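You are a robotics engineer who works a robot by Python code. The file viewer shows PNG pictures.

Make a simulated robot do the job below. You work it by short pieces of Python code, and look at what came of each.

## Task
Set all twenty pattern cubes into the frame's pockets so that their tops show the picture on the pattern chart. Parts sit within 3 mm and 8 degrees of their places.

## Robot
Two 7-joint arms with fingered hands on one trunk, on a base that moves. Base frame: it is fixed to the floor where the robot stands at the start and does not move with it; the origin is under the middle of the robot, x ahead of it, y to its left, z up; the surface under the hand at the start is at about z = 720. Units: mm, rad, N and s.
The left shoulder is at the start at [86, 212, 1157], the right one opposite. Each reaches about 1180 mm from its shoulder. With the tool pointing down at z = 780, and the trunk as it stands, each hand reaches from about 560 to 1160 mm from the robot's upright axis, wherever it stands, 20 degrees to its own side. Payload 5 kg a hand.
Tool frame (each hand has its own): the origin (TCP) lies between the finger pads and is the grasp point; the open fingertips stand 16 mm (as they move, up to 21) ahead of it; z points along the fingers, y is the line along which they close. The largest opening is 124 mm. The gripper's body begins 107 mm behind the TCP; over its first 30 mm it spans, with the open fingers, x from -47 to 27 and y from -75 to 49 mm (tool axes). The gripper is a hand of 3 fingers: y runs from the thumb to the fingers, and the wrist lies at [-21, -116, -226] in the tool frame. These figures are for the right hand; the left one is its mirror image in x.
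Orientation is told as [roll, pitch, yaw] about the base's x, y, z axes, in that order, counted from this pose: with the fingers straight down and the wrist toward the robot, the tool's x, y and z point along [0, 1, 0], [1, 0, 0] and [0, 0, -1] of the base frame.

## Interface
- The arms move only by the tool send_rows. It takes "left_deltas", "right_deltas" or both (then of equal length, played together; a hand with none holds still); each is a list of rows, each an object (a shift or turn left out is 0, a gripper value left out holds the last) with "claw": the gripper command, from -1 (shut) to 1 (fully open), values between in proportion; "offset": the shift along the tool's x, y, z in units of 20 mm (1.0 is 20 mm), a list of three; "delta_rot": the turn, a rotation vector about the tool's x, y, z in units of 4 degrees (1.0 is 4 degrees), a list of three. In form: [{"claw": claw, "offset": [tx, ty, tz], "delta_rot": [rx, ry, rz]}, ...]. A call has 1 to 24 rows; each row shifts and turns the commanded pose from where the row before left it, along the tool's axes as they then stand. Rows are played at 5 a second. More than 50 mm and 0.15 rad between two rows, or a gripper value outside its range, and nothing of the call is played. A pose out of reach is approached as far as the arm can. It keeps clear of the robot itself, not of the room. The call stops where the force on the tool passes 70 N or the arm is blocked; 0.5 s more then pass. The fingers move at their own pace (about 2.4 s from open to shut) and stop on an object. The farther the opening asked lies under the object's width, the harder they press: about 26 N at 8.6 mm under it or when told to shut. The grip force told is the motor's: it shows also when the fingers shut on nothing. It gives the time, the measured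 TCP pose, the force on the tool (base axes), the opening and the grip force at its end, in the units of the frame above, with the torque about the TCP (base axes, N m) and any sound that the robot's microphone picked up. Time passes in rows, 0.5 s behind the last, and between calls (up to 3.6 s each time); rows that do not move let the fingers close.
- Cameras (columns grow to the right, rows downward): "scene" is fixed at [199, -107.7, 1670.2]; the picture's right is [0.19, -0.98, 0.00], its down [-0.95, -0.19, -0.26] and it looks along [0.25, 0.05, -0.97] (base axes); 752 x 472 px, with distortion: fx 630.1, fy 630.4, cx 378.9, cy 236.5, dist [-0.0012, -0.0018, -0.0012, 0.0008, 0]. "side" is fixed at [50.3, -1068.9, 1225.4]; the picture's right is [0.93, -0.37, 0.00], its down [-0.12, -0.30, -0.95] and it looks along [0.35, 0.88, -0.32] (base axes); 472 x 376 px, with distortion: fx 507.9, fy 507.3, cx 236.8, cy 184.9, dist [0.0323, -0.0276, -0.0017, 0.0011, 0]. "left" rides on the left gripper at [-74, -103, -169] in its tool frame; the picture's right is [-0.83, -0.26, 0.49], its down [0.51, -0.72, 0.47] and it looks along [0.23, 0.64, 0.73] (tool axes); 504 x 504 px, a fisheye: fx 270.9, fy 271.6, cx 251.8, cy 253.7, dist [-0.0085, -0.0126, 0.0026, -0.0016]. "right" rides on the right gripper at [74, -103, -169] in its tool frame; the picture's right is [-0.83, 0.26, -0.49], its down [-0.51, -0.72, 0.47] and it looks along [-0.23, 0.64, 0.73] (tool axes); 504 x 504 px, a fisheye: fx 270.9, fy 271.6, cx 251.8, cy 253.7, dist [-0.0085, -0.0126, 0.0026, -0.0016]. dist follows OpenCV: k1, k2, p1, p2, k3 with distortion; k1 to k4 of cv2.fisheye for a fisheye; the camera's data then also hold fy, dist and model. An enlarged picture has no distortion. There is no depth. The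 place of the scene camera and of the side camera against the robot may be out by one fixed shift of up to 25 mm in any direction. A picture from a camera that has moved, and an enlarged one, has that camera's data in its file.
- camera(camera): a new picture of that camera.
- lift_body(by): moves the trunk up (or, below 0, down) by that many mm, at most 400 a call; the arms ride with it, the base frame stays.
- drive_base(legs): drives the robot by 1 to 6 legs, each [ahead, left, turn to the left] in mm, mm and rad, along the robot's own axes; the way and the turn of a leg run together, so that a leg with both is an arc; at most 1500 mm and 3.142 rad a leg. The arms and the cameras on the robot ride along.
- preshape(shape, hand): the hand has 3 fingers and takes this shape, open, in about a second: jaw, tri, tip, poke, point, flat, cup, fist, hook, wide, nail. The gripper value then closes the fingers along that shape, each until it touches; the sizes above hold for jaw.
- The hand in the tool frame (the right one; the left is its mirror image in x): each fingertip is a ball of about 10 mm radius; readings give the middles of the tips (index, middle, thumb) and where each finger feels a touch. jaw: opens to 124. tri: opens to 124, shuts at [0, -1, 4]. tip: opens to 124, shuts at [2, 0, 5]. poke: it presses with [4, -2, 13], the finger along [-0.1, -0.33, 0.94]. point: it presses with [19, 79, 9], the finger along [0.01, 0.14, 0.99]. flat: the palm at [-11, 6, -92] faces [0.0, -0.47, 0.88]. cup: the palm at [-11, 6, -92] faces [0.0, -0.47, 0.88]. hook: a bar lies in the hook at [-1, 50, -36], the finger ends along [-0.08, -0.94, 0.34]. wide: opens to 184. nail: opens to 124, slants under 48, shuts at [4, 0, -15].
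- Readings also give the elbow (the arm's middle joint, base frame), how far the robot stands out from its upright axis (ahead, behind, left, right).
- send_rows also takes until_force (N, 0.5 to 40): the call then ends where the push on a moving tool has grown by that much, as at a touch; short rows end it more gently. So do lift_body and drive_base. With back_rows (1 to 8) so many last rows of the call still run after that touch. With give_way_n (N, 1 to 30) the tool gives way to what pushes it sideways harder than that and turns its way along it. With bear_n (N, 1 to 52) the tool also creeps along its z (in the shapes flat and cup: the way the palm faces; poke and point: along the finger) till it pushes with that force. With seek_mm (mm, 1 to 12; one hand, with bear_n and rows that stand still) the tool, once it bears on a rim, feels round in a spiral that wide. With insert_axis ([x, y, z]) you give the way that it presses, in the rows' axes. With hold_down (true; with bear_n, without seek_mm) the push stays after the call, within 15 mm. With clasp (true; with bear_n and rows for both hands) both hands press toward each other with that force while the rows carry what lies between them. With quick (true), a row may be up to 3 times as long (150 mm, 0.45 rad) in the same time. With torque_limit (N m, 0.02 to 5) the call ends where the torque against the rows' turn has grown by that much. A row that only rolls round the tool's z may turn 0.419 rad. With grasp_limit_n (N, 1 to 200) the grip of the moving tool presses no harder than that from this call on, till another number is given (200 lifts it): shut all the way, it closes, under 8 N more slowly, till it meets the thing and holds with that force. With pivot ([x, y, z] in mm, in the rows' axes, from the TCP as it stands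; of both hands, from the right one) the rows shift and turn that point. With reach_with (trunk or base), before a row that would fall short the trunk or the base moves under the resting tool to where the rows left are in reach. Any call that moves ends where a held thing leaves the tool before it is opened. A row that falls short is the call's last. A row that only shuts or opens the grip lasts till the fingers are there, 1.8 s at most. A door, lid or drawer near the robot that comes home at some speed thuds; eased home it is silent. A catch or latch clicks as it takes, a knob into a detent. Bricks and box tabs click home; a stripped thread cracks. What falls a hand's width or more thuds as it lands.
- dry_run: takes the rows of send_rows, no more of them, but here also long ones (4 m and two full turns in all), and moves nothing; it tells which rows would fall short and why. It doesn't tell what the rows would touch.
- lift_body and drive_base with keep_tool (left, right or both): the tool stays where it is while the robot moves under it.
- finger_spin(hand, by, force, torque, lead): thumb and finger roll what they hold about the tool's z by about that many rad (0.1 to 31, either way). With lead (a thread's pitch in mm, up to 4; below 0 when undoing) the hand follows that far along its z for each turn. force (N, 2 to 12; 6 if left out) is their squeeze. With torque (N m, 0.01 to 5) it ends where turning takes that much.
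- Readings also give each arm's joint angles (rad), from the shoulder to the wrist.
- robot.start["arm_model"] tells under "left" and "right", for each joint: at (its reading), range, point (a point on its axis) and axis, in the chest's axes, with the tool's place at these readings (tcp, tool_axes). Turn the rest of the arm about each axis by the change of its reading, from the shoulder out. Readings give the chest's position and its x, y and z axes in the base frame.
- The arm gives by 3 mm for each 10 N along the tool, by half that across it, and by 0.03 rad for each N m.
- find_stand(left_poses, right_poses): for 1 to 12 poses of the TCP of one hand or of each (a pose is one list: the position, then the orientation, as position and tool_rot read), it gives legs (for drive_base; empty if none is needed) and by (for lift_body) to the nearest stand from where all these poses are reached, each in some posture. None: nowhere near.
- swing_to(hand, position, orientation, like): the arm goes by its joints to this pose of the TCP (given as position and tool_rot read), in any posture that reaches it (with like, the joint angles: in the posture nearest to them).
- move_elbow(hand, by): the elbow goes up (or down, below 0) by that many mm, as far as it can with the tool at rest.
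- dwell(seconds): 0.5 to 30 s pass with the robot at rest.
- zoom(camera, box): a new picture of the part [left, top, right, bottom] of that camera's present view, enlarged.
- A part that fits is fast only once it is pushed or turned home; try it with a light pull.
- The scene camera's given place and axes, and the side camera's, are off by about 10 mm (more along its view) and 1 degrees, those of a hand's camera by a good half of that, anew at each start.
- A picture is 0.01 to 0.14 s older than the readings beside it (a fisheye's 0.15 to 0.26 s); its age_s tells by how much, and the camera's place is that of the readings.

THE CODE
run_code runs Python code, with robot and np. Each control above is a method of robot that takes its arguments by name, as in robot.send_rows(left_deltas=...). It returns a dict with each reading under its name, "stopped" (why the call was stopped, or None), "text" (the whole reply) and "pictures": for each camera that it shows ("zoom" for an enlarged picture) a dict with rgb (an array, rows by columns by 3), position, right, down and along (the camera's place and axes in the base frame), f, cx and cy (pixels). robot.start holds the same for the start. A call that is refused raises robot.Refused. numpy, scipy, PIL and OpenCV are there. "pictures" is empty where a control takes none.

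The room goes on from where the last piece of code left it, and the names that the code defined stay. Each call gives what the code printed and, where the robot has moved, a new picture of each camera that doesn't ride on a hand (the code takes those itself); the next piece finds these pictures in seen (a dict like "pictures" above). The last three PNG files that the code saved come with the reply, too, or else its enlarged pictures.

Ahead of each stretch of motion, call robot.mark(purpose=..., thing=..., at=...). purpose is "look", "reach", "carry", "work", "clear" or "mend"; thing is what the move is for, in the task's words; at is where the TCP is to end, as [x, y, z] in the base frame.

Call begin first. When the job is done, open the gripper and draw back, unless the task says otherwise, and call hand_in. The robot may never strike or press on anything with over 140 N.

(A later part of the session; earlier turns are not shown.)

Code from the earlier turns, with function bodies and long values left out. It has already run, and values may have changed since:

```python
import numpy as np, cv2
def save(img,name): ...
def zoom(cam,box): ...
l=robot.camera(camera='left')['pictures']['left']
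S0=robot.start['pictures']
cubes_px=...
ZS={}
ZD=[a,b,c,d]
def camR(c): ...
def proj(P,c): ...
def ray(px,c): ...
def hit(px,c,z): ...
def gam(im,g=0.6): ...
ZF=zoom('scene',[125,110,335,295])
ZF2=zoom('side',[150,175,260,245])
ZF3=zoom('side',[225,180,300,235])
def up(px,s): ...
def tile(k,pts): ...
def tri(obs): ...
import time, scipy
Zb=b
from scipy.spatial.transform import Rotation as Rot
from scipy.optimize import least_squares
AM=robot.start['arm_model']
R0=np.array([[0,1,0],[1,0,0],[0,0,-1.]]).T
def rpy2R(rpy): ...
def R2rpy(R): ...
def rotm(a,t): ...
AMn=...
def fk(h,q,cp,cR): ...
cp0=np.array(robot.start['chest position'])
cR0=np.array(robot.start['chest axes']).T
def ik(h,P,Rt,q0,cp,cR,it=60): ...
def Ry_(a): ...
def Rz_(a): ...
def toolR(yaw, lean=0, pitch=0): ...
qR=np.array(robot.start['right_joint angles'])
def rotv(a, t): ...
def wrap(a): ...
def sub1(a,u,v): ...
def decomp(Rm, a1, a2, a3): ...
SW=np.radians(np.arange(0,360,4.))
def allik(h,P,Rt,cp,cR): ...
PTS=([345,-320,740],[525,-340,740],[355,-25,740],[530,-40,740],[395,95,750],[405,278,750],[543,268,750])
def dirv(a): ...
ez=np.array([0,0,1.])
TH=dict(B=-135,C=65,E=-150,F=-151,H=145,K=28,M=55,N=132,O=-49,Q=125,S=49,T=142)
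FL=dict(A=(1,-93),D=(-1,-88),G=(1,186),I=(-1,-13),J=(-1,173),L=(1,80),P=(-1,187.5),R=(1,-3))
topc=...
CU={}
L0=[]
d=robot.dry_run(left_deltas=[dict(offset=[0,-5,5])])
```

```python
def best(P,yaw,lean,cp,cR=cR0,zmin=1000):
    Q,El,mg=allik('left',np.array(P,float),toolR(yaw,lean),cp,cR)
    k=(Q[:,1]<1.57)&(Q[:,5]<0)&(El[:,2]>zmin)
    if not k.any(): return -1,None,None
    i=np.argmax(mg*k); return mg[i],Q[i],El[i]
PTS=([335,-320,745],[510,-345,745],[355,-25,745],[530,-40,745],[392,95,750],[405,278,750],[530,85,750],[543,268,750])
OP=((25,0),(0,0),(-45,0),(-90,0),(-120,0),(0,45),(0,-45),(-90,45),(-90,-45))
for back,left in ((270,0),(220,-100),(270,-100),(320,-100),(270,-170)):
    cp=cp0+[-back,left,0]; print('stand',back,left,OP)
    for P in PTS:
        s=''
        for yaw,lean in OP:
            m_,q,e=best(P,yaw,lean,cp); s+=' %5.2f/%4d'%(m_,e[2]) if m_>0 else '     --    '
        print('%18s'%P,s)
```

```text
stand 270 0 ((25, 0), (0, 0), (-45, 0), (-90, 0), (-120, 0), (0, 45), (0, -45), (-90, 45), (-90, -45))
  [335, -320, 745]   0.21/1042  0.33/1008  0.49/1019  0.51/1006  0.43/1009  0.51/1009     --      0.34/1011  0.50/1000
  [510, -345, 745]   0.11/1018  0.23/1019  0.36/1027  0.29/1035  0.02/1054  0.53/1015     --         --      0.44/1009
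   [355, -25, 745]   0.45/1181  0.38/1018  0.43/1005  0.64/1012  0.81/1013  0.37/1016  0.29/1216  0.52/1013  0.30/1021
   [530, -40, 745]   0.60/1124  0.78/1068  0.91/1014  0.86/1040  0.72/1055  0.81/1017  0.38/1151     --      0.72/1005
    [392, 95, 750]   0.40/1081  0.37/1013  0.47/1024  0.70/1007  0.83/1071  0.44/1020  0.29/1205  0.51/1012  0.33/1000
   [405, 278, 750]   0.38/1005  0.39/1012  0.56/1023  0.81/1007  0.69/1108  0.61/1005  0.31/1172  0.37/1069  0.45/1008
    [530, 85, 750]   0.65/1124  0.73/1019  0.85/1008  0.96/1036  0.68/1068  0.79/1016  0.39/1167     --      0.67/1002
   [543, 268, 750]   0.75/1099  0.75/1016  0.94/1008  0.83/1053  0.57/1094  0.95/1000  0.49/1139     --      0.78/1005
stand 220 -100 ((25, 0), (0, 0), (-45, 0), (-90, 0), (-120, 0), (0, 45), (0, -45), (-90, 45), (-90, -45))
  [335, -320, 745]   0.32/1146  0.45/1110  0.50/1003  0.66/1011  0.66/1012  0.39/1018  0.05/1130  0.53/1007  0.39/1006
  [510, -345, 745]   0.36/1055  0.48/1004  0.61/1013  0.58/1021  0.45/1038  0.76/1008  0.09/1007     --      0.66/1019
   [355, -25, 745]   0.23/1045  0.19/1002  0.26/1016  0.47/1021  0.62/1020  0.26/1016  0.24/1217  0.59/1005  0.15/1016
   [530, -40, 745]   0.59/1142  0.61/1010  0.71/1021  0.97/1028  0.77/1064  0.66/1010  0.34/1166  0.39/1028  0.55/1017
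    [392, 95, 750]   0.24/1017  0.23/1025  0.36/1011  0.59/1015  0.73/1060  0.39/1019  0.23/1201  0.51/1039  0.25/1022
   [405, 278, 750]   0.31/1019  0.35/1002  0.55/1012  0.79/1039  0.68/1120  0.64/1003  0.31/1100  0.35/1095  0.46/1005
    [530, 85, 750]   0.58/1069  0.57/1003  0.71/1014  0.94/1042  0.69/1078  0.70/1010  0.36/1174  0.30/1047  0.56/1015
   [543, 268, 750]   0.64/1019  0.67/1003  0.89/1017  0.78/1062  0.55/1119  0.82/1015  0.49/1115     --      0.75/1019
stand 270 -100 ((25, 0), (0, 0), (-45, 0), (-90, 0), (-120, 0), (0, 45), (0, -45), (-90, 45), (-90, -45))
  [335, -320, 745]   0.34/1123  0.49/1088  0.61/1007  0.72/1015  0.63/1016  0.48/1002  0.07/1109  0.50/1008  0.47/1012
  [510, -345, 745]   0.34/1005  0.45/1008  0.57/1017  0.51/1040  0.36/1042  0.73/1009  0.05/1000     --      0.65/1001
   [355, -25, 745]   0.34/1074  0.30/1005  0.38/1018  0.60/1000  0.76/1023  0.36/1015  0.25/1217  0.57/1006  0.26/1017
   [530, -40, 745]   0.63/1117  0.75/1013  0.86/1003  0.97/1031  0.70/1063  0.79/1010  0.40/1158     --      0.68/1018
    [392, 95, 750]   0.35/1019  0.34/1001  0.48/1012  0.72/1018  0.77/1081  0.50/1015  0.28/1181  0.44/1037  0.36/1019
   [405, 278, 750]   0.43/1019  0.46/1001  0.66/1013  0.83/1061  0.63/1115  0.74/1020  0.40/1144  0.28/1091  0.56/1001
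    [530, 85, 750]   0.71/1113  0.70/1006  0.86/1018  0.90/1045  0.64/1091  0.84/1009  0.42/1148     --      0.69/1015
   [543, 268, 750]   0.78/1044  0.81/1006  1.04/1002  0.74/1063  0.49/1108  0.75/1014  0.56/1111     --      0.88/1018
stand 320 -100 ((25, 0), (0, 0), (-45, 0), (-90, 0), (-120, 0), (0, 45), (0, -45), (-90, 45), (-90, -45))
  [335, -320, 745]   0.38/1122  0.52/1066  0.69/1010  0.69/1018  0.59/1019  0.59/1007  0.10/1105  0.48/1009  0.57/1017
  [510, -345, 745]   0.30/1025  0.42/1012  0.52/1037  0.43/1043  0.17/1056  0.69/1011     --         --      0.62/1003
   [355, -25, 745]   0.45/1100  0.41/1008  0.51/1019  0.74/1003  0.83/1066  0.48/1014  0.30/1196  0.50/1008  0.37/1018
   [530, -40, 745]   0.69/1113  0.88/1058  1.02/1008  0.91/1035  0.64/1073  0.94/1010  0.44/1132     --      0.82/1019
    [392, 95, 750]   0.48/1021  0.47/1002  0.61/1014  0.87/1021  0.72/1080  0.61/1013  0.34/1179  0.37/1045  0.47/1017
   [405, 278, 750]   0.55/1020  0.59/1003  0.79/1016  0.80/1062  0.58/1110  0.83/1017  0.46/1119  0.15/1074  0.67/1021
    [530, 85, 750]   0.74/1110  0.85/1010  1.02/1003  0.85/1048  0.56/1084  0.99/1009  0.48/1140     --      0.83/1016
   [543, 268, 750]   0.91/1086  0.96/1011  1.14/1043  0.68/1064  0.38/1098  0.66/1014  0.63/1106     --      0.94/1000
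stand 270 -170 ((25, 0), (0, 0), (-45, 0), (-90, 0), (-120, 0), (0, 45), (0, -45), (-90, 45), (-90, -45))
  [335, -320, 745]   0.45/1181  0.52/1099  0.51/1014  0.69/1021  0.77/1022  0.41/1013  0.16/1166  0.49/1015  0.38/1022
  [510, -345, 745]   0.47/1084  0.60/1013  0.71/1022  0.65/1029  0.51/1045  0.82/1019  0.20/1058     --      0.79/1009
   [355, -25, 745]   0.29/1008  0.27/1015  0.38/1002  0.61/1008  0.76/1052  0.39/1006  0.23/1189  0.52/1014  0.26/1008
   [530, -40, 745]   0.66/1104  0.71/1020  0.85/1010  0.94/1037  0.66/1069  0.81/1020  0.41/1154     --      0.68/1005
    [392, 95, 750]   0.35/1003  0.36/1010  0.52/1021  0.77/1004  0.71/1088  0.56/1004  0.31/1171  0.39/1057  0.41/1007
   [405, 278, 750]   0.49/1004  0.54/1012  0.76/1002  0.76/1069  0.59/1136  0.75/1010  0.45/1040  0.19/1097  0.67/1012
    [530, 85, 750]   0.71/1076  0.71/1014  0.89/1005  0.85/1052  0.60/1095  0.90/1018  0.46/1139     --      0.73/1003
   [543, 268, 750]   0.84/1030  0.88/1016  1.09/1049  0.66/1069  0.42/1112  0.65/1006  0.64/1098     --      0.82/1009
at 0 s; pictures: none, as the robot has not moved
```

```python
def brief(r,h='left'):
    print('t',r['clock'],'stop',r['stopped'],'pos',r[h+'_position'],'rot',np.degrees(r[h+'_tool_rot']).round(1),'F',r[h+'_force'],'gap',r[h+'_finger_gap'],'gf',r[h+'_grasp_force'],'elbow',r[h+'_elbow'],'q',r[h+'_joint angles'])
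START=robot.start
robot.mark(purpose='reach',thing='pattern cubes',at=[410,20,939])
r1=robot.move_elbow(hand='left',by=260); brief(r1)
if r1['left_elbow'][2]>1020 and not r1['stopped']:
    r2=robot.drive_base(legs=[[-300,-100,0]]); print(r2['text'])
```

```text
t 2.4 stop None pos [709.7, 120.4, 939.1] rot [ 0.1  0.1 -0.1] F [0.3, -0.3, 0.4] gap 123.6 gf 0.1 elbow [424.9, 547.4, 1097.9] q [1.927, 0.841, -1.307, 2.121, 0.897, -1.518, 1.222]
clock: 4.7
left_position: [413.2, 21.4, 939.3]
left_tool_rot: [0.0, 0.003, -0.001]
left_force: [0.1, 0.6, -0.3]
left_torque: [-0.01, 0.04, 0.01]
left_finger_gap: 123.6
left_grasp_force: 0.1
left_shape: jaw
left_fingertips: [[-8.8, 70.1, 3.9], [16.8, 71.2, 6.0], [0.0, -71.9, 2.1]]
left_joint angles: [1.927, 0.841, -1.306, 2.121, 0.897, -1.518, 1.22]
left_elbow: [130.8, 443.7, 1096.4]
right_position: [282.0, -483.0, 965.9]
right_tool_rot: [0.0, 0.001, 0.001]
right_force: [0.0, -0.5, -0.6]
right_torque: [0.01, 0.02, 0.0]
right_finger_gap: 123.6
right_grasp_force: 0.0
right_shape: jaw
right_fingertips: [[8.9, 70.8, 4.4], [-16.2, 72.1, 5.3], [-0.3, -71.9, 1.5]]
right_joint angles: [0.548, 1.913, -0.072, 2.346, 1.189, -0.846, 1.028]
right_elbow: [-173.2, -764.3, 1315.5]
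trunk travel left (down, up): [-352.0, 212.0]
robot x, y, heading: [-298.0, -100.2, 0.002]
stands out: [807.0, 283.0, 630.0, 757.0]
chest position: [-226.9, -99.5, 1169.2]
chest axes: [[0.843, 0.0, -0.5379], [-0.0002, 1.0, -0.0004], [0.5379, 0.0004, 0.843]]
at 5 s; pictures: scene, side
```

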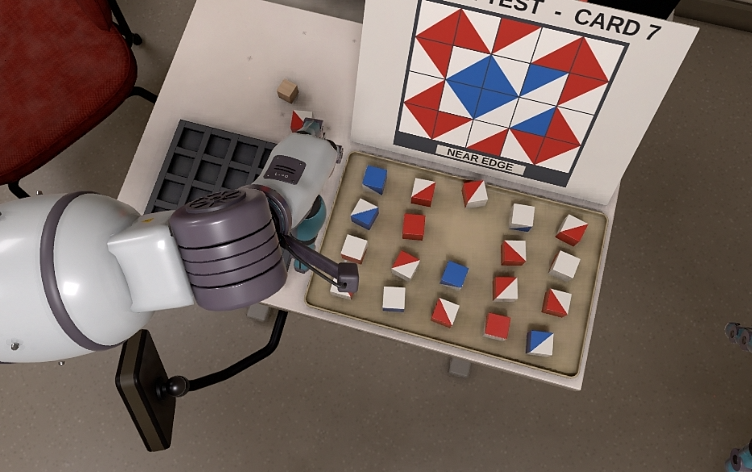

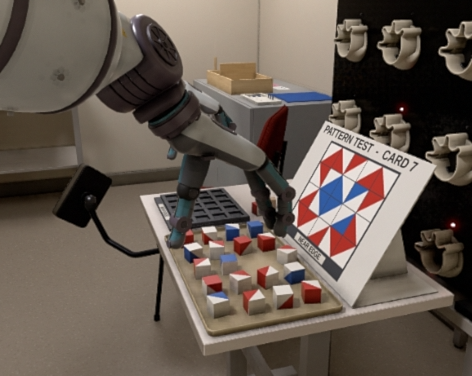

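```python
LAST=r2
cp1=np.array(r2['chest position']); cR1=Rot.from_matrix(np.array(r2['chest axes']).T).as_matrix()
Zp=zoom('scene',[90,320,290,460]); save(cv2.resize(gam(Zp['rgb'],0.5),None,fx=1.5,fy=1.5),'t1.png')
l1=robot.camera(camera='left')['pictures']['left']
save(cv2.resize(gam(l1['rgb'],0.8),None,fx=2,fy=2,interpolation=cv2.INTER_CUBIC),'l.png')
print({a:(b if a!='rgb' else b.shape) for a,b in l1.items()})
print(tri([([177,386],S0['scene']),(up([436,265],2.5),Zb)]))
```

```text
{'position': array([ 311.3,  -54.6, 1108.1]), 'right': array([-0.261, -0.831, -0.491]), 'down': array([-0.723,  0.506, -0.471]), 'along': array([ 0.64 ,  0.232, -0.733]), 'f': 270.9, 'cx': 251.8, 'cy': 253.7, 'fy': 271.6, 'dist': array([-0.009, -0.013,  0.003, -0.002]), 'model': 'fisheye', 'age_s': 0.176, 'rgb': (504, 504, 3)}
(array([162.573, 169.928, 780.688]), [np.float64(5.1), np.float64(5.1)])
at 5 s; pictures: t1.png, l.png
```

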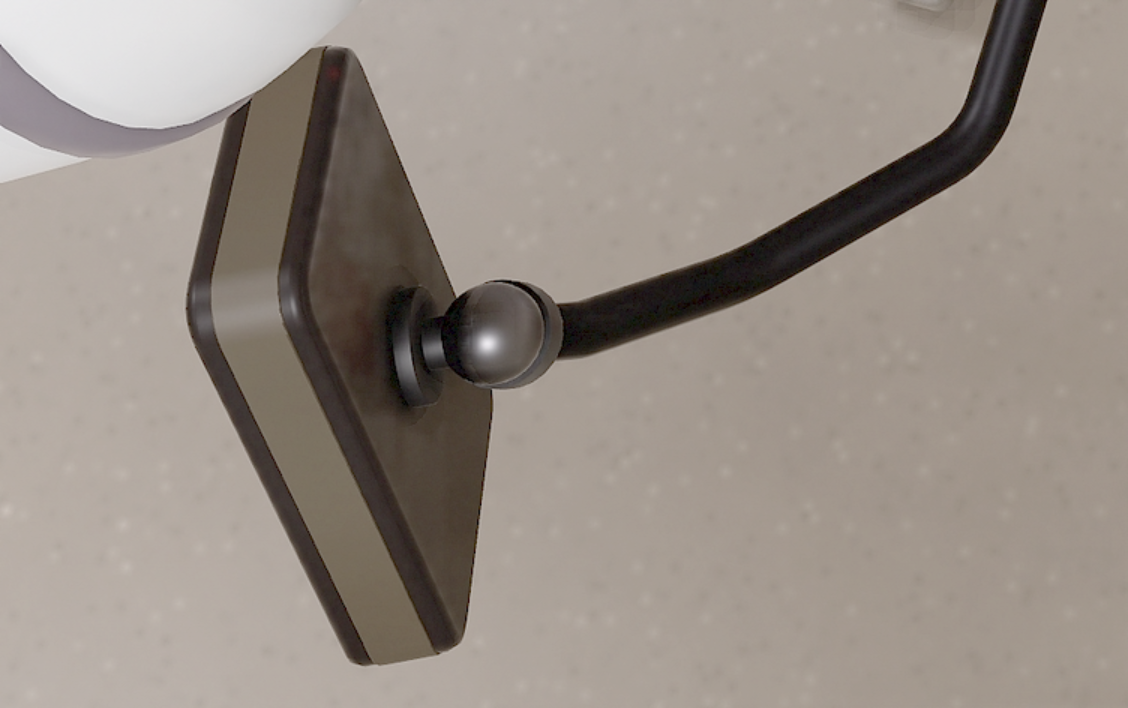

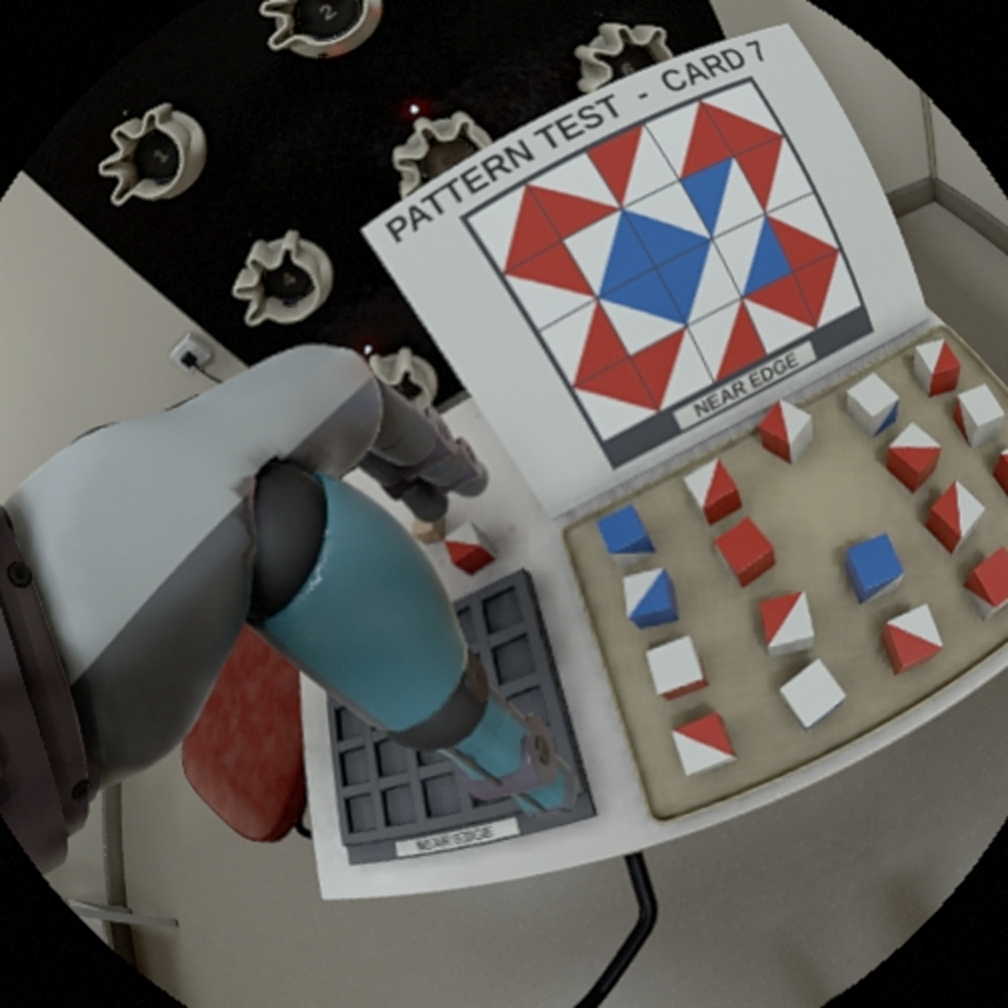

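```python
for a,b in (([345,50],[547,155]),([283,290],[410,75]),([450,655],[258,340]),([490,400],[400,406])):
    print('panel',tri([(up(a,1.5),Zp),(up(b,2.5),Zb)]))
src=r'''
import numpy as np, cv2
from scipy.ndimage import map_coordinates
def pose_of(r,h='left'): return np.array(r[h+'_position'],float),rpy2R(r[h+'_tool_rot'])
def ortho(M): u,s,vt=np.linalg.svd(M); return u@vt
def rv(v):
    t=np.linalg.norm(v); return np.eye(3) if t<1e-12 else rotm(np.array(v)/t,t)
# nominal mount of the left camera, from readings
def mount_from(c,r):
    p,R=pose_of(r); return R.T@(c['position']-p), R.T@ortho(camR(c)).T
# a view: picture + which camera + reading of the tool
def mkview(cam,pic,r=None,shot=None):
    v=dict(cam=cam,f=pic['f'],cx=pic['cx'],cy=pic['cy'],rgb=pic['rgb'],p0=np.array(pic['position'],float),R0=ortho(camR(pic)).T,shot=shot)
    if r is not None: v['tp'],v['tR']=pose_of(r)
    return v
def cam_pose(v,cal=None):
    cal=cal or CAL
    d=cal[v['cam']]
    if v['cam']=='left':
        tp,tR=v['tp'],v['tR']
        s=cal.get(('shot',v['shot']))
        if s is not None: tp=tp+s[:3]; tR=rv(s[3:]/1000)@tR
        return tp+tR@(MP+d[:3]), tR@MR@rv(d[3:]/1000)
    return v['p0']+d[:3], v['R0']@rv(d[3:]/1000)
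def vproj(P,v,pose=None):
    p,R=pose or cam_pose(v); q=(np.atleast_2d(P)-p)@R
    return np.stack([v['f']*q[:,0]/q[:,2]+v['cx'],v['f']*q[:,1]/q[:,2]+v['cy']],1)
def calcam(cam,r=None):
    base=START['pictures'][cam]; v=mkview(cam,base,r); p,R=cam_pose(v)
    c=dict(base); c['position']=p; c['right'],c['down'],c['along']=R.T; return c
def zoom_at(cam,P,half,r=None,shot=None):
    c=calcam(cam,r); u,w=proj(P,c)[0]; H_,W_=c['rgb'].shape[:2]
    hx=half; hy=half*H_/W_
    u=np.clip(u,hx,W_-hx); w=np.clip(w,hy,H_-hy)
    z=robot.zoom(camera=cam,box=[int(round(u-hx)),int(round(w-hy)),int(round(u+hx)),int(round(w+hy))])['pictures']['zoom']
    return mkview(cam,z,r if cam=='left' else None,shot)
# unit cube edges: (a, b, n1, n2)
CE=[]
for ax in range(3):
    o=[i for i in range(3) if i!=ax]
    for s1 in (-1,1):
        for s2 in (-1,1):
            a=np.zeros(3);a[o[0]]=s1;a[o[1]]=s2;b=a.copy();a[ax]=-1;b[ax]=1
            n1=np.zeros(3);n1[o[0]]=s1;n2=np.zeros(3);n2[o[1]]=s2
            CE.append((a*.5,b*.5,n1,n2))
for s in (-1,1): CE.append((np.array([.5,-.5,.5*s]),np.array([-.5,.5,.5*s]),np.array([0,0,s*1.]),np.array([0,0,s*1.])))
def cube_samples(p,R,size,campos,n=7):
    c=R.T@(campos-p); out=[]
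    for ie,(a,b,n1,n2) in enumerate(CE):
        m=(a+b)/2; d=c-m*size; d/=np.linalg.norm(d); c1,c2=d@n1,d@n2
        if max(c1,c2)<0.12 or min(abs(c1),abs(c2))<0.07: continue
        sil=min(c1,c2)<0
        if not sil and ie<12:
            k1=(m+(n1-n2)*0.05)[:2].sum()>0; k2=(m+(n2-n1)*0.05)[:2].sum()>0
            if k1==k2: continue      # same colour on both sides
        for t in np.linspace(0.14,0.86,n): out.append(np.r_[a+(b-a)*t,(b-a)/np.linalg.norm(b-a),ie,sil])
    return np.array(out).reshape(-1,8)
def blocked(P,campos,boxes):
    hidden=np.zeros(len(P),bool)
    for p,R,h in boxes:
        o=(P-p)@R; d=(campos-P)@R; d=np.where(abs(d)<1e-9,1e-9,d)
        t1=(-h-o)/d; t2=(h-o)/d; tn=np.minimum(t1,t2).max(1); tf=np.maximum(t1,t2).min(1)
        hidden|=(tn<tf)&(tf>0)&(tn<1)
    return hidden
def caps_blocked(P,campos,caps):
    hidden=np.zeros(len(P),bool); d=campos-P; L=np.linalg.norm(d,axis=1,keepdims=True); d=d/L
    for c,rad in caps:
        t=np.clip(((c-P)*d).sum(1,keepdims=True),0,L); hidden|=np.linalg.norm(P+d*t-c,axis=1)<rad
    return hidden
def find_edges(v,P,D,rng_mm,minstr=5,pose=None):
    pose=pose or cam_pose(v)
    if 'g' not in v: v['g']=cv2.GaussianBlur(np.sqrt(v['rgb'].astype(np.float32)*255),(0,0),1.0)
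    a=vproj(P,v,pose); t=vproj(P+D,v,pose)-a; t/=np.linalg.norm(t,axis=1,keepdims=True); nn=np.stack([-t[:,1],t[:,0]],1)
    dep=(P-pose[0])@pose[1][:,2]; sc=v['f']/dep; rp=np.maximum(rng_mm*sc,2.5); M=int(np.ceil(rp.max()))+2
    s=np.arange(-M,M+.01,.5); w=np.array([-3,-1.5,0,1.5,3])
    X=a[:,None,None,:]+nn[:,None,None,:]*s[None,:,None,None]+t[:,None,None,:]*w[None,None,:,None]
    H_,W_=v['g'].shape[:2]; ok=(X[...,0].min((1,2))>1)&(X[...,0].max((1,2))<W_-2)&(X[...,1].min((1,2))>1)&(X[...,1].max((1,2))<H_-2)&(dep>0)
    I=np.stack([map_coordinates(v['g'][...,k],[X[...,1],X[...,0]],order=1,mode='nearest').mean(2) for k in range(3)],-1)
    G=np.linalg.norm(I[:,2:]-I[:,:-2],axis=-1); ss=s[1:-1]
    pk=np.zeros_like(G,bool); pk[:,1:-1]=(G[:,1:-1]>=G[:,2:])&(G[:,1:-1]>=G[:,:-2])
    Gw=G*pk*(abs(ss)[None]<=rp[:,None])*np.exp(-0.5*(ss[None]/rp[:,None])**2)
    i=np.clip(Gw.argmax(1),1,len(ss)-2); j=np.arange(len(P)); g0,g1,g2=G[j,i-1],G[j,i],G[j,i+1]
    off=ss[i]+0.5*np.clip(0.5*(g0-g2)/np.minimum(g0-2*g1+g2,-1e-6),-1,1)
    ok&=(Gw[j,i]>0)&(g1>minstr)
    return ok,a+nn*off[:,None],nn,sc,g1
def draw_cube(im,v,p,R,size,color=(0,255,0),pose=None,k=1):
    pose=pose or cam_pose(v); c=R.T@(pose[0]-p)
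    for a,b,n1,n2 in CE:
        d=c-(a+b)/2*size
        if max(d@n1,d@n2)<=0: continue
        q=(vproj(p+np.array([a,b])@R.T*size,v,pose)+.5)*k-.5
        if abs(q).max()<5000: cv2.line(im,tuple((q[0]*16).astype(int)),tuple((q[1]*16).astype(int)),color,1,cv2.LINE_AA,4)
def cellpos(r_,c_,F=None):
    F=FR if F is None else F   # x,y,z rim,yaw(mrad),pitch,pocket
    return F[:3]+rotm([0,0,1],F[3]/1000)@np.array([(1.5-r_)*F[4],(2-c_)*F[4],0])
def frame_samples(n=4):
    out=[]
    for r_ in range(4):
        for c_ in range(5):
            for ax in (0,1):
                for s in (-1,1):
                    for t in np.linspace(-.33,.33,n):
                        q=np.zeros(2);q[ax]=s*.5;q[1-ax]=t; d=np.zeros(3);d[1-ax]=1; nrm=np.zeros(2); nrm[ax]=-s
                        out.append(np.r_[1.5-r_,2-c_,q,d,nrm])
    return np.array(out)
FS=frame_samples()
def frame_pts(S,F):
    Rf=rotm([0,0,1],F[3]/1000); L=np.c_[S[:,:2]*F[4]+S[:,2:4]*F[5],np.zeros(len(S))]
    return F[:3]+L@Rf.T, S[:,4:7]@Rf.T
def draw_frame(im,v,F=None,color=(255,255,0),pose=None,k=1):
    F=FR if F is None else F; Rf=rotm([0,0,1],F[3]/1000); pose=pose or cam_pose(v)
    for r_ in range(4):
        for c_ in range(5):
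            P=cellpos(r_,c_,F)+np.array([[1,1,0],[1,-1,0],[-1,-1,0],[-1,1,0]])@Rf.T*F[5]/2
            if ((P-pose[0])@pose[1][:,2]).min()<10: continue
            q=(vproj(P,v,pose)+.5)*k-.5
            if abs(q).max()<5000: cv2.polylines(im,[(q*16).astype(np.int32)],True,color,1,cv2.LINE_AA,4)
'''
open('lib1.py','w').write(src); exec(src)
ms=[mount_from(START['pictures']['left'],START),mount_from(l1,r2)]
for m in ms: print(m[0],m[1].T.round(4).tolist())
MP=np.mean([m[0] for m in ms],0); MR=ortho(sum(m[1] for m in ms))
CAL=dict(scene=np.zeros(6),side=np.zeros(6),left=np.zeros(6))
V1=[zoom_at('left',P,55,r2,1) for P in ([500,-70,740],[385,-60,740],[370,-180,740],[470,-230,740],[480,-320,740],[560,90,740],[400,200,732],[420,90,732])]
ims=[]
for v in V1:
    im=gam(v['rgb'],0.7).copy()
    for k,c in CU.items(): draw_cube(im,v,c['p'],c['R'],31)
    ims.append(im)
save(np.vstack([np.hstack(ims[:4]),np.hstack(ims[4:])]),'t1.png')
```

```text
panel (array([226.422, 220.908, 813.076]), [np.float64(6.1), np.float64(6.1)])
panel (array([163.571, 198.448, 867.442]), [np.float64(7.0), np.float64(7.0)])
panel (array([ 77.539, 167.376, 755.628]), [np.float64(3.8), np.float64(3.8)])
panel (array([140.799, 191.801, 702.044]), [np.float64(5.0), np.float64(5.0)])
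[ -74.703 -102.864 -169.095] [[-0.8299, -0.26, 0.4936], [0.5067, -0.7216, 0.4718], [0.2335, 0.6417, 0.7306]]
[ -76.102 -102.33  -168.494] [[-0.8313, -0.2586, 0.492], [0.5048, -0.7218, 0.4735], [0.2326, 0.642, 0.7306]]
at 5 s; pictures: none, as the robot has not moved
```

View /workdir/runs/start0/t1.png

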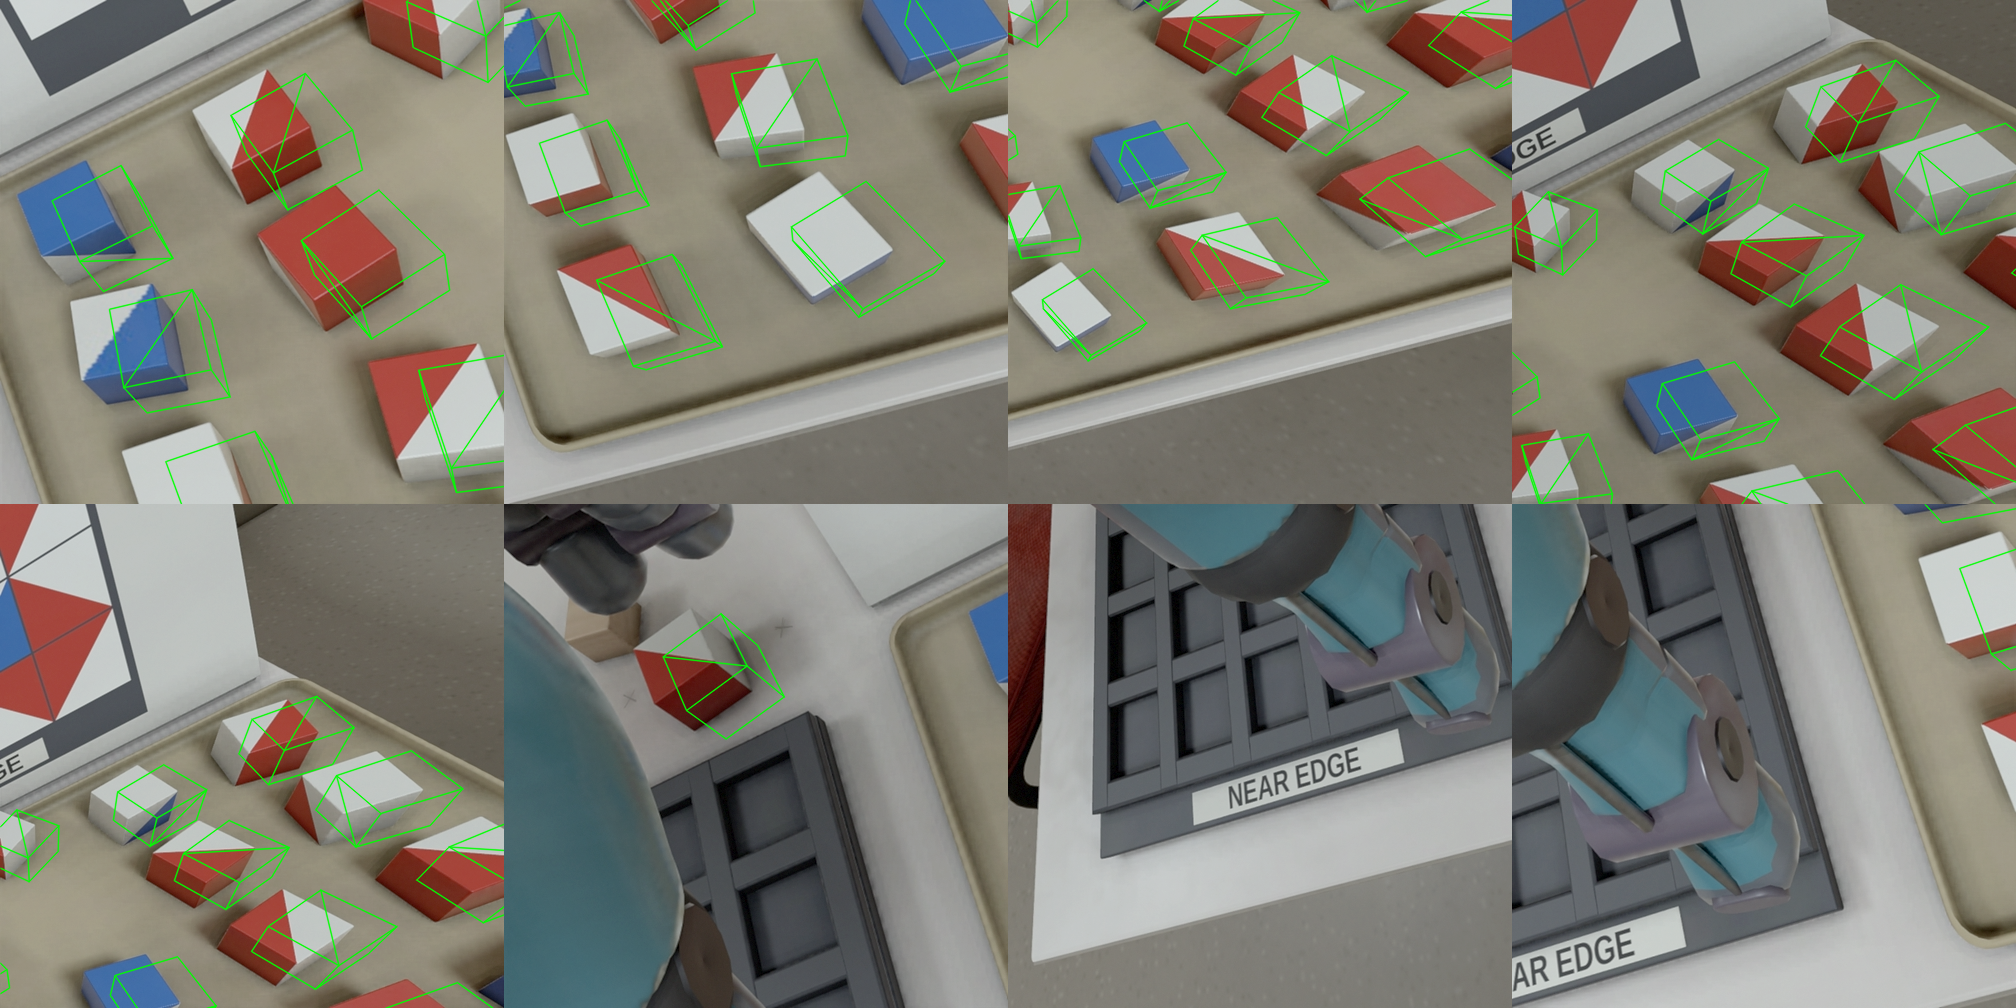

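```python
def ob(cam,pic,px,r=None,shot=None):
    v=mkview(cam,pic,r,shot); d=ray(px,pic)[0]@v['R0']; return (v,d)
def obv(v,px):
    d=np.array([(px[0]-v['cx'])/v['f'],(px[1]-v['cy'])/v['f'],1]); return (v,d/np.linalg.norm(d))
V0=[mkview('left',z,START,0) for z in L0]
sc,sd=S0['scene'],S0['side']
PO=[
 [ob('scene',ZF,up([498,46],2)),ob('side',ZF2,up([944,279],3)),obv(V0[3],(95,245))],
 [ob('scene',ZF,up([1223,231],2)),ob('side',ZF2,up([1283,643],3)),obv(V0[0],(320,260)),obv(V1[5],(306,208))],
 [ob('scene',ZF,up([1032,822],2)),ob('side',ZF2,up([347,761],3))],
 [ob('scene',ZF,up([279,618],2)),ob('side',ZF2,up([130,369],3)),obv(V1[6],(85,308))],
 [ob('scene',sc,up([790,288],2)),ob('side',sd,up([706,569],2.5)),ob('left',l1,up([613,468],2),r2,1)],
 [ob('scene',sc,up([1132,373],2)),ob('side',sd,up([846,702],2.5)),ob('left',l1,up([873,330],2),r2,1)],
 [ob('scene',sc,up([1258,87],2)),ob('side',sd,up([1003,450],2.5)),ob('left',l1,up([752,78],2),r2,1)],
 [ob('scene',sc,up([1163,778],2)),ob('side',sd,up([509,860],2.5))],
 [ob('scene',ZS['T'],tile('T',[[1113,832]])[0]),ob('side',ZF3,up([686,430],3)),obv(V0[0],(101,145)),obv(V1[5],(131,146))],
 [ob('scene',ZS['O'],tile('O',[[1126,566]])[0]),ob('side',ZF2,up([521,813],3)),obv(V1[1],(53,270))],
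 [ob('scene',ZS['E'],tile('E',[[1263,105]])[0]),obv(V1[3],(350,65))],
 [ob('scene',ZS['Q'],tile('Q',[[429,991]])[0]),obv(V1[2],(276,273))],
]
def res0(x):
    cal=dict(scene=x[:6],side=x[6:12],left=x[12:18]); out=[x[:3]/12,x[3:6]/14,x[6:9]/12,x[9:12]/14,x[12:15]/4,x[15:18]/7]
    for obs in PO:
        A=np.zeros((3,3));b=np.zeros(3);rs=[]
        for v,d in obs:
            p,R=cam_pose(v,cal); w=R@d; M=np.eye(3)-np.outer(w,w); A+=M;b+=M@p; rs.append((p,M))
        P=np.linalg.solve(A,b); out+=[M@(P-p)/1.0 for p,M in rs]; res0.P.append(P)
    return np.concatenate(out)
res0.P=[]
s=least_squares(res0,np.zeros(18)); res0.P=[]; rr=res0(s.x); print(s.x.reshape(3,6).round(1),np.abs(rr[18:]).max()); print(np.array(res0.P).round(1))
CAL=dict(scene=s.x[:6],side=s.x[6:12],left=s.x[12:18])
```

```text
[[-1.4  2.  -5.5 10.8 -9.6  7.9]
 [-4.8  2.2 22.4 -3.4 15.5 -4.1]
 [-0.5  0.7  1.9 -6.6  2.2  6.8]] 2.590748517217771
[[ 582.1  306.4  733.4]
 [ 563.2   66.2  733.3]
 [ 368.3   82.7  732.6]
 [ 388.1  323.   731. ]
 [ 601.2  -43.2  740.1]
 [ 581.  -317.8  738.2]
 [ 702.6 -329.3  943.7]
 [ 279.1 -379.2  716.2]
 [ 623.6  125.1  749.8]
 [ 379.1    3.5  752.3]
 [ 520.5 -354.7  749.8]
 [ 331.8 -177.4  753.5]]
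at 5 s; pictures: none, as the robot has not moved
```

```python
src=r'''
# objects: OBJ[name]=dict(R0=..., zkey=...) ; PAR[name]=[x,y,yaw mrad] (standing) or 6 numbers (free)
def obj_pose(n,par=None):
    par=par or PAR; o=OBJ[n]; x=par[n]
    if o['zkey'] is None: return x[:3],rv(x[3:]/1000)@o['R0']
    return np.array([x[0],x[1],par[o['zkey']][0]+par['size'][0]/2]),rotm([0,0,1],x[2]/1000)@o['R0']
def hand_caps(r,h='left',fat=0):
    p,R=pose_of(r,h); T=np.array(r[h+'_fingertips'],float); sx=1 if h=='left' else -1; C=[]
    def seg(a,b,r0,r1,n=8):
        for t in np.linspace(0,1,n): C.append((p+R@(np.array(a)*(1-t)+np.array(b)*t),r0*(1-t)+r1*t+fat))
    for i,base in ((0,[-12*sx,52,-75]),(1,[20*sx,52,-75])):
        seg(T[i],[T[i][0],max(T[i][1]+12,55),-42],13,17); seg([T[i][0],max(T[i][1]+12,55),-42],base,17,20,5)
    mid=[-3*sx,min(T[2][1]-12,-48),-55]
    seg(T[2],mid,13,19); seg(mid,[0,-42,-112],20,25,5)
    seg([8*sx,35,-90],[15*sx,-55,-150],33,42,6); seg([15*sx,-60,-155],[21*sx,-116,-226],55,70,5)
    return C
def arm_caps(r,h='left'):
    cp=np.array(r['chest position']); cR=ortho(np.array(r['chest axes']).T); _,_,pts,_=fk(h,r[h+'_joint angles'],cp,cR); p,R=pose_of(r,h); sx=1 if h=='left' else -1
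    C=[(pts[5]*(1-t)+pts[3]*t,75+45*np.sin(np.pi*t)) for t in np.linspace(0,1,9)]+[(pts[1]*(1-t)+pts[3]*t,80) for t in np.linspace(0,1,8)]
    C+=[(p+R@(np.array([-74*sx,-103,-169])*(1-t)+np.array([0,-70,-160])*t),28 if t==0 else 15) for t in np.linspace(0,1,6)]
    return C
def set_caps(v,r):
    C=hand_caps(r)
    if v['cam']!='left': C=C+arm_caps(r)+hand_caps(r,'right')+arm_caps(r,'right')
    else: C=C[:-8]
    v['caps']=C; return v
def shot_par(n):
    k=('shot',n)
    if k not in PAR: PAR[k]=np.zeros(6); PRI[k]=(np.zeros(6),np.array([.8,.8,.8,1.5,1.5,1.5]))
    return k
def measure(v,rng,only=None,n=7):
    pose=cam_pose(v,PAR); size=PAR['size'][0]; blocks=[]
    poses={k:obj_pose(k) for k in v['objs']}
    keys0=[v['cam']]+([shot_par(v['shot'])] if v['cam']=='left' else [])
    H_,W_=v['rgb'].shape[:2]
    for k,(p,R) in poses.items():
        if only is not None and k not in only: continue
        if (p-pose[0])@pose[1][:,2]<40: continue
        u=vproj(p,v,pose)[0]
        if not(-40<u[0]<W_+40 and -40<u[1]<H_+40): continue
        S=cube_samples(p,R,size,pose[0],n)
        if len(S)==0: continue
        P=p+S[:,:3]@R.T*size; D=S[:,3:6]@R.T
        ok,px,nn,sc,g=find_edges(v,P,D,rng[k] if isinstance(rng,dict) else rng,pose=pose)
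        ok&=~blocked(P,pose[0],[(pp,RR,size/2+1) for kk,(pp,RR) in poses.items() if kk!=k])
        ok&=~caps_blocked(P,pose[0],v.get('caps',[]))
        zk=OBJ[k]['zkey']
        if zk=='zpocket': ok&=P[:,2]>PAR['frame'][2]+1.5
        if zk is None: ok&=P[:,2]>PAR['frame'][2]+0.5
        if zk=='ztray': ok&=P[:,2]>PAR['ztray'][0]+(1 if v['cam']!='side' else 8)
        if ok.sum()<4: continue
        w=np.clip(g[ok]/15,.3,1)*np.where(S[ok,7]>0,0.7,1)*np.where(S[ok,6]>=12,0.7,1)
        blocks.append(dict(v=v,obj=k,S=S[ok],px=px[ok],nn=nn[ok],sc=sc[ok],w=w,keys=keys0+[k,'size']+([zk] if zk else [])))
    if v.get('frame',True) and (only is None or 'frame' in only):
        F=PAR['frame']; P,D=frame_pts(FS,F); Rf=rotm([0,0,1],F[3]/1000)
        d=pose[0]-P; facing=(d[:,:2]*(FS[:,7:9]@Rf[:2,:2].T)).sum(1)/abs(d[:,2])
        u=vproj(P,v,pose); m=(u[:,0]>5)&(u[:,0]<W_-5)&(u[:,1]>5)&(u[:,1]<H_-5)&((P-pose[0])@pose[1][:,2]>30)&((facing>0.25)|(facing<-0.05))
        m&=~blocked(P,pose[0],[(pp,RR,size/2+2) for kk,(pp,RR) in poses.items()])&~caps_blocked(P,pose[0],v.get('caps',[]))
        if m.sum()>4:
            ok,px,nn,sc,g=find_edges(v,P[m],D[m],rng['frame'] if isinstance(rng,dict) else rng,minstr=3,pose=pose)
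            if ok.sum()>4: blocks.append(dict(v=v,obj='frame',S=FS[m][ok],px=px[ok],nn=nn[ok],sc=sc[ok],w=np.clip(g[ok]/15,.2,1)*np.where(facing[m][ok]>0,1,.6),keys=keys0+['frame']))
    return blocks
def bres(b,par):
    if b['obj']=='frame': P,_=frame_pts(b['S'],par['frame'])
    else: p,R=obj_pose(b['obj'],par); P=p+b['S'][:,:3]@R.T*par['size'][0]
    return ((vproj(P,b['v'],cam_pose(b['v'],par))-b['px'])*b['nn']).sum(1)/b['sc']
def solve(blocks,free=None,iters=3,c=0.35,sig=0.35,extra=()):
    keys=[]
    for b in blocks:
        for k in b['keys']:
            if k not in keys and (free is None or k in free): keys.append(k)
    for ks,fn in extra:
        for k in ks:
            if k not in keys and (free is None or k in free): keys.append(k)
    idx={};n=0
    for k in keys: idx[k]=np.arange(n,n+len(PAR[k])); n+=len(PAR[k])
    def jac(ks,fn):
        r=fn(PAR); J=[];I=[]
        for k in ks:
            if k not in idx: continue
            for j in range(len(PAR[k])):
                old=PAR[k]; x=old.copy(); x[j]+=0.01; PAR[k]=x; J.append((fn(PAR)-r)/0.01); PAR[k]=old; I.append(idx[k][j])
        return r,np.array(J).T,np.array(I,int)
    for it in range(iters):
        A=np.eye(n)*1e-6; g=np.zeros(n); allr=[]
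        for b in blocks:
            r,J,I=jac(b['keys'],lambda par:bres(b,par)); allr.append(r); b['r']=r
            if len(I)==0: continue
            w=b['w']**2/(1+(r/c)**2)**2/sig**2/np.maximum(1,(2.5/b['sc'])**2)
            A[np.ix_(I,I)]+=J.T@(J*w[:,None]); g[I]+=J.T@(w*r)
        for ks,fn in extra:
            r,J,I=jac(ks,fn)
            if len(I): A[np.ix_(I,I)]+=J.T@J; g[I]+=J.T@r
        for k in keys:
            if k in PRI: m,s=PRI[k]; A[idx[k],idx[k]]+=1/s**2; g[idx[k]]+=(PAR[k]-m)/s**2
        dx=-np.linalg.solve(A,g)
        for k in keys: PAR[k]=PAR[k]+dx[idx[k]]
    sd=np.sqrt(np.diag(np.linalg.inv(A))); r=np.concatenate(allr)
    sync()
    return dict(n=len(r),med=float(np.median(abs(r)).round(3)),inl=float((abs(r)<0.5).mean().round(2))),{k:sd[idx[k]] for k in keys}
def sync():
    global CAL,FR
    CAL=PAR; FR=PAR['frame']
def overlay(v,k=1,g=0.7,objs=None,blocks=None):
    im=gam(v['rgb'],g)
    if k!=1: im=cv2.resize(im,None,fx=k,fy=k,interpolation=cv2.INTER_CUBIC)
    im=im.copy(); pose=cam_pose(v,PAR)
    draw_frame(im,v,PAR['frame'],pose=pose,k=k)
    for n in (objs or v['objs']):
        p,R=obj_pose(n)
        if (p-pose[0])@pose[1][:,2]>40: draw_cube(im,v,p,R,PAR['size'][0],pose=pose,k=k)
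    for b in blocks or []:
        if b['v'] is v:
            for q,r in zip(b['px'],b['r']): cv2.circle(im,tuple(np.round((q+.5)*k-.5).astype(int)),2,(255,0,255) if abs(r)>0.5 else (0,255,255),-1)
    return im
def grid(ims,n):
    h=max(i.shape[0] for i in ims); w=max(i.shape[1] for i in ims)
    ims=[np.pad(i,((0,h-i.shape[0]),(0,w-i.shape[1]),(0,0))) for i in ims]
    while len(ims)%n: ims.append(np.zeros_like(ims[0]))
    return np.vstack([np.hstack(ims[i:i+n]) for i in range(0,len(ims),n)])
'''
open('lib2.py','w').write(src); exec(src)
PAR=dict(CAL); PRI=dict(scene=(np.zeros(6),np.array([14,14,16,14,14,14.])),side=(np.zeros(6),np.array([14,16,14,14,14,14.])),left=(np.zeros(6),np.array([4,4,4,7,7,7.])))
PAR['size']=np.array([31.]); PAR['ztray']=np.array([721.5]); PAR['ztable']=np.array([719.]); PAR['zpocket']=np.array([726.])
PRI['ztable']=(np.array([720.]),np.array([3.]))
PAR['frame']=np.array([475.4,194.6,732.5,-75,45.3,33.8])
OBJ={}
VS={}
for k in cubes_px:
    v=mkview('scene',ZS[k]); VS[k]=v; p,R=cam_pose(v,PAR); d=R@obv(v,tile(k,[topc[k]])[0])[1]; c=p+d*((752.5 if k!='T' else 750)-p[2])/d[2]
    OBJ[k]=dict(R0=CU[k]['R'],zkey='ztray' if k!='T' else 'ztable'); PAR[k]=np.array([c[0],c[1],-8.])
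shot_par(0); shot_par(1); PRI[('shot',0)]=(np.zeros(6),np.array([1.5,1.5,1,2,2,2.]))
ALL=list(cubes_px)
VIEWS=list(VS.values())+[mkview('scene',ZF)]+[mkview('side',z) for z in ZD+[ZF2,ZF3]]+V0+V1
for v in VIEWS: v['objs']=ALL
for v in V0: set_caps(v,START)
for v in V1: set_caps(v,r2)
for k,v in VS.items(): v['only']=[k]
sync()
t0=time.time()
for rng,c in ((2.5,1.5),(2,0.8),(1.2,0.5),(0.8,0.35)):
    B=[b for v in VIEWS for b in measure(v,rng,v.get('only'))]
    st,sd_=solve(B,c=c); print(rng,st,time.time()-t0)
for k in ('scene','side','left',('shot',0),('shot',1),'size','ztray','ztable','frame'): print(k,PAR[k].round(2),sd_[k].round(2))
save(grid([overlay(v,blocks=B) for v in V1[:2]+V1[5:7]+V0[2:]],3),'t1.png')
save(grid([overlay(v,blocks=B) for v in [VIEWS[20],VIEWS[0],VIEWS[21],VIEWS[25]]],2),'t2.png')
```

```text
2.5 {'n': 4493, 'med': 0.142, 'inl': 0.91} 0.8780548572540283
2 {'n': 4656, 'med': 0.123, 'inl': 0.92} 1.5409355163574219
1.2 {'n': 4665, 'med': 0.116, 'inl': 0.92} 2.1678695678710938
0.8 {'n': 4667, 'med': 0.113, 'inl': 0.92} 2.7837626934051514
scene [  2.87  -1.95  -3.27   3.27 -14.17   3.46] [4.02 3.98 4.37 1.6  1.66 3.72]
side [ 3.6   5.51 16.52 -1.    8.19  5.33] [5.42 6.04 2.96 0.42 3.65 1.3 ]
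left [ -0.18  -0.53  -1.09 -13.5    6.7    4.37] [3.75 3.73 2.59 2.37 2.2  3.02]
('shot', 0) [-0.27  0.11 -0.19 -0.24  1.73  0.71] [1.31 1.19 0.68 1.45 1.61 1.26]
('shot', 1) [ 0.06 -0.04  0.17  0.2  -0.25 -0.39] [0.77 0.75 0.64 1.27 1.33 1.21]
size [31.43] [0.15]
ztray [722.99] [2.47]
ztable [718.74] [2.48]
frame [469.97 193.34 734.67 -75.2   45.79  34.64] [4.   4.07 2.46 3.87 0.21 0.17]
at 5 s; pictures: t1.png, t2.png
```

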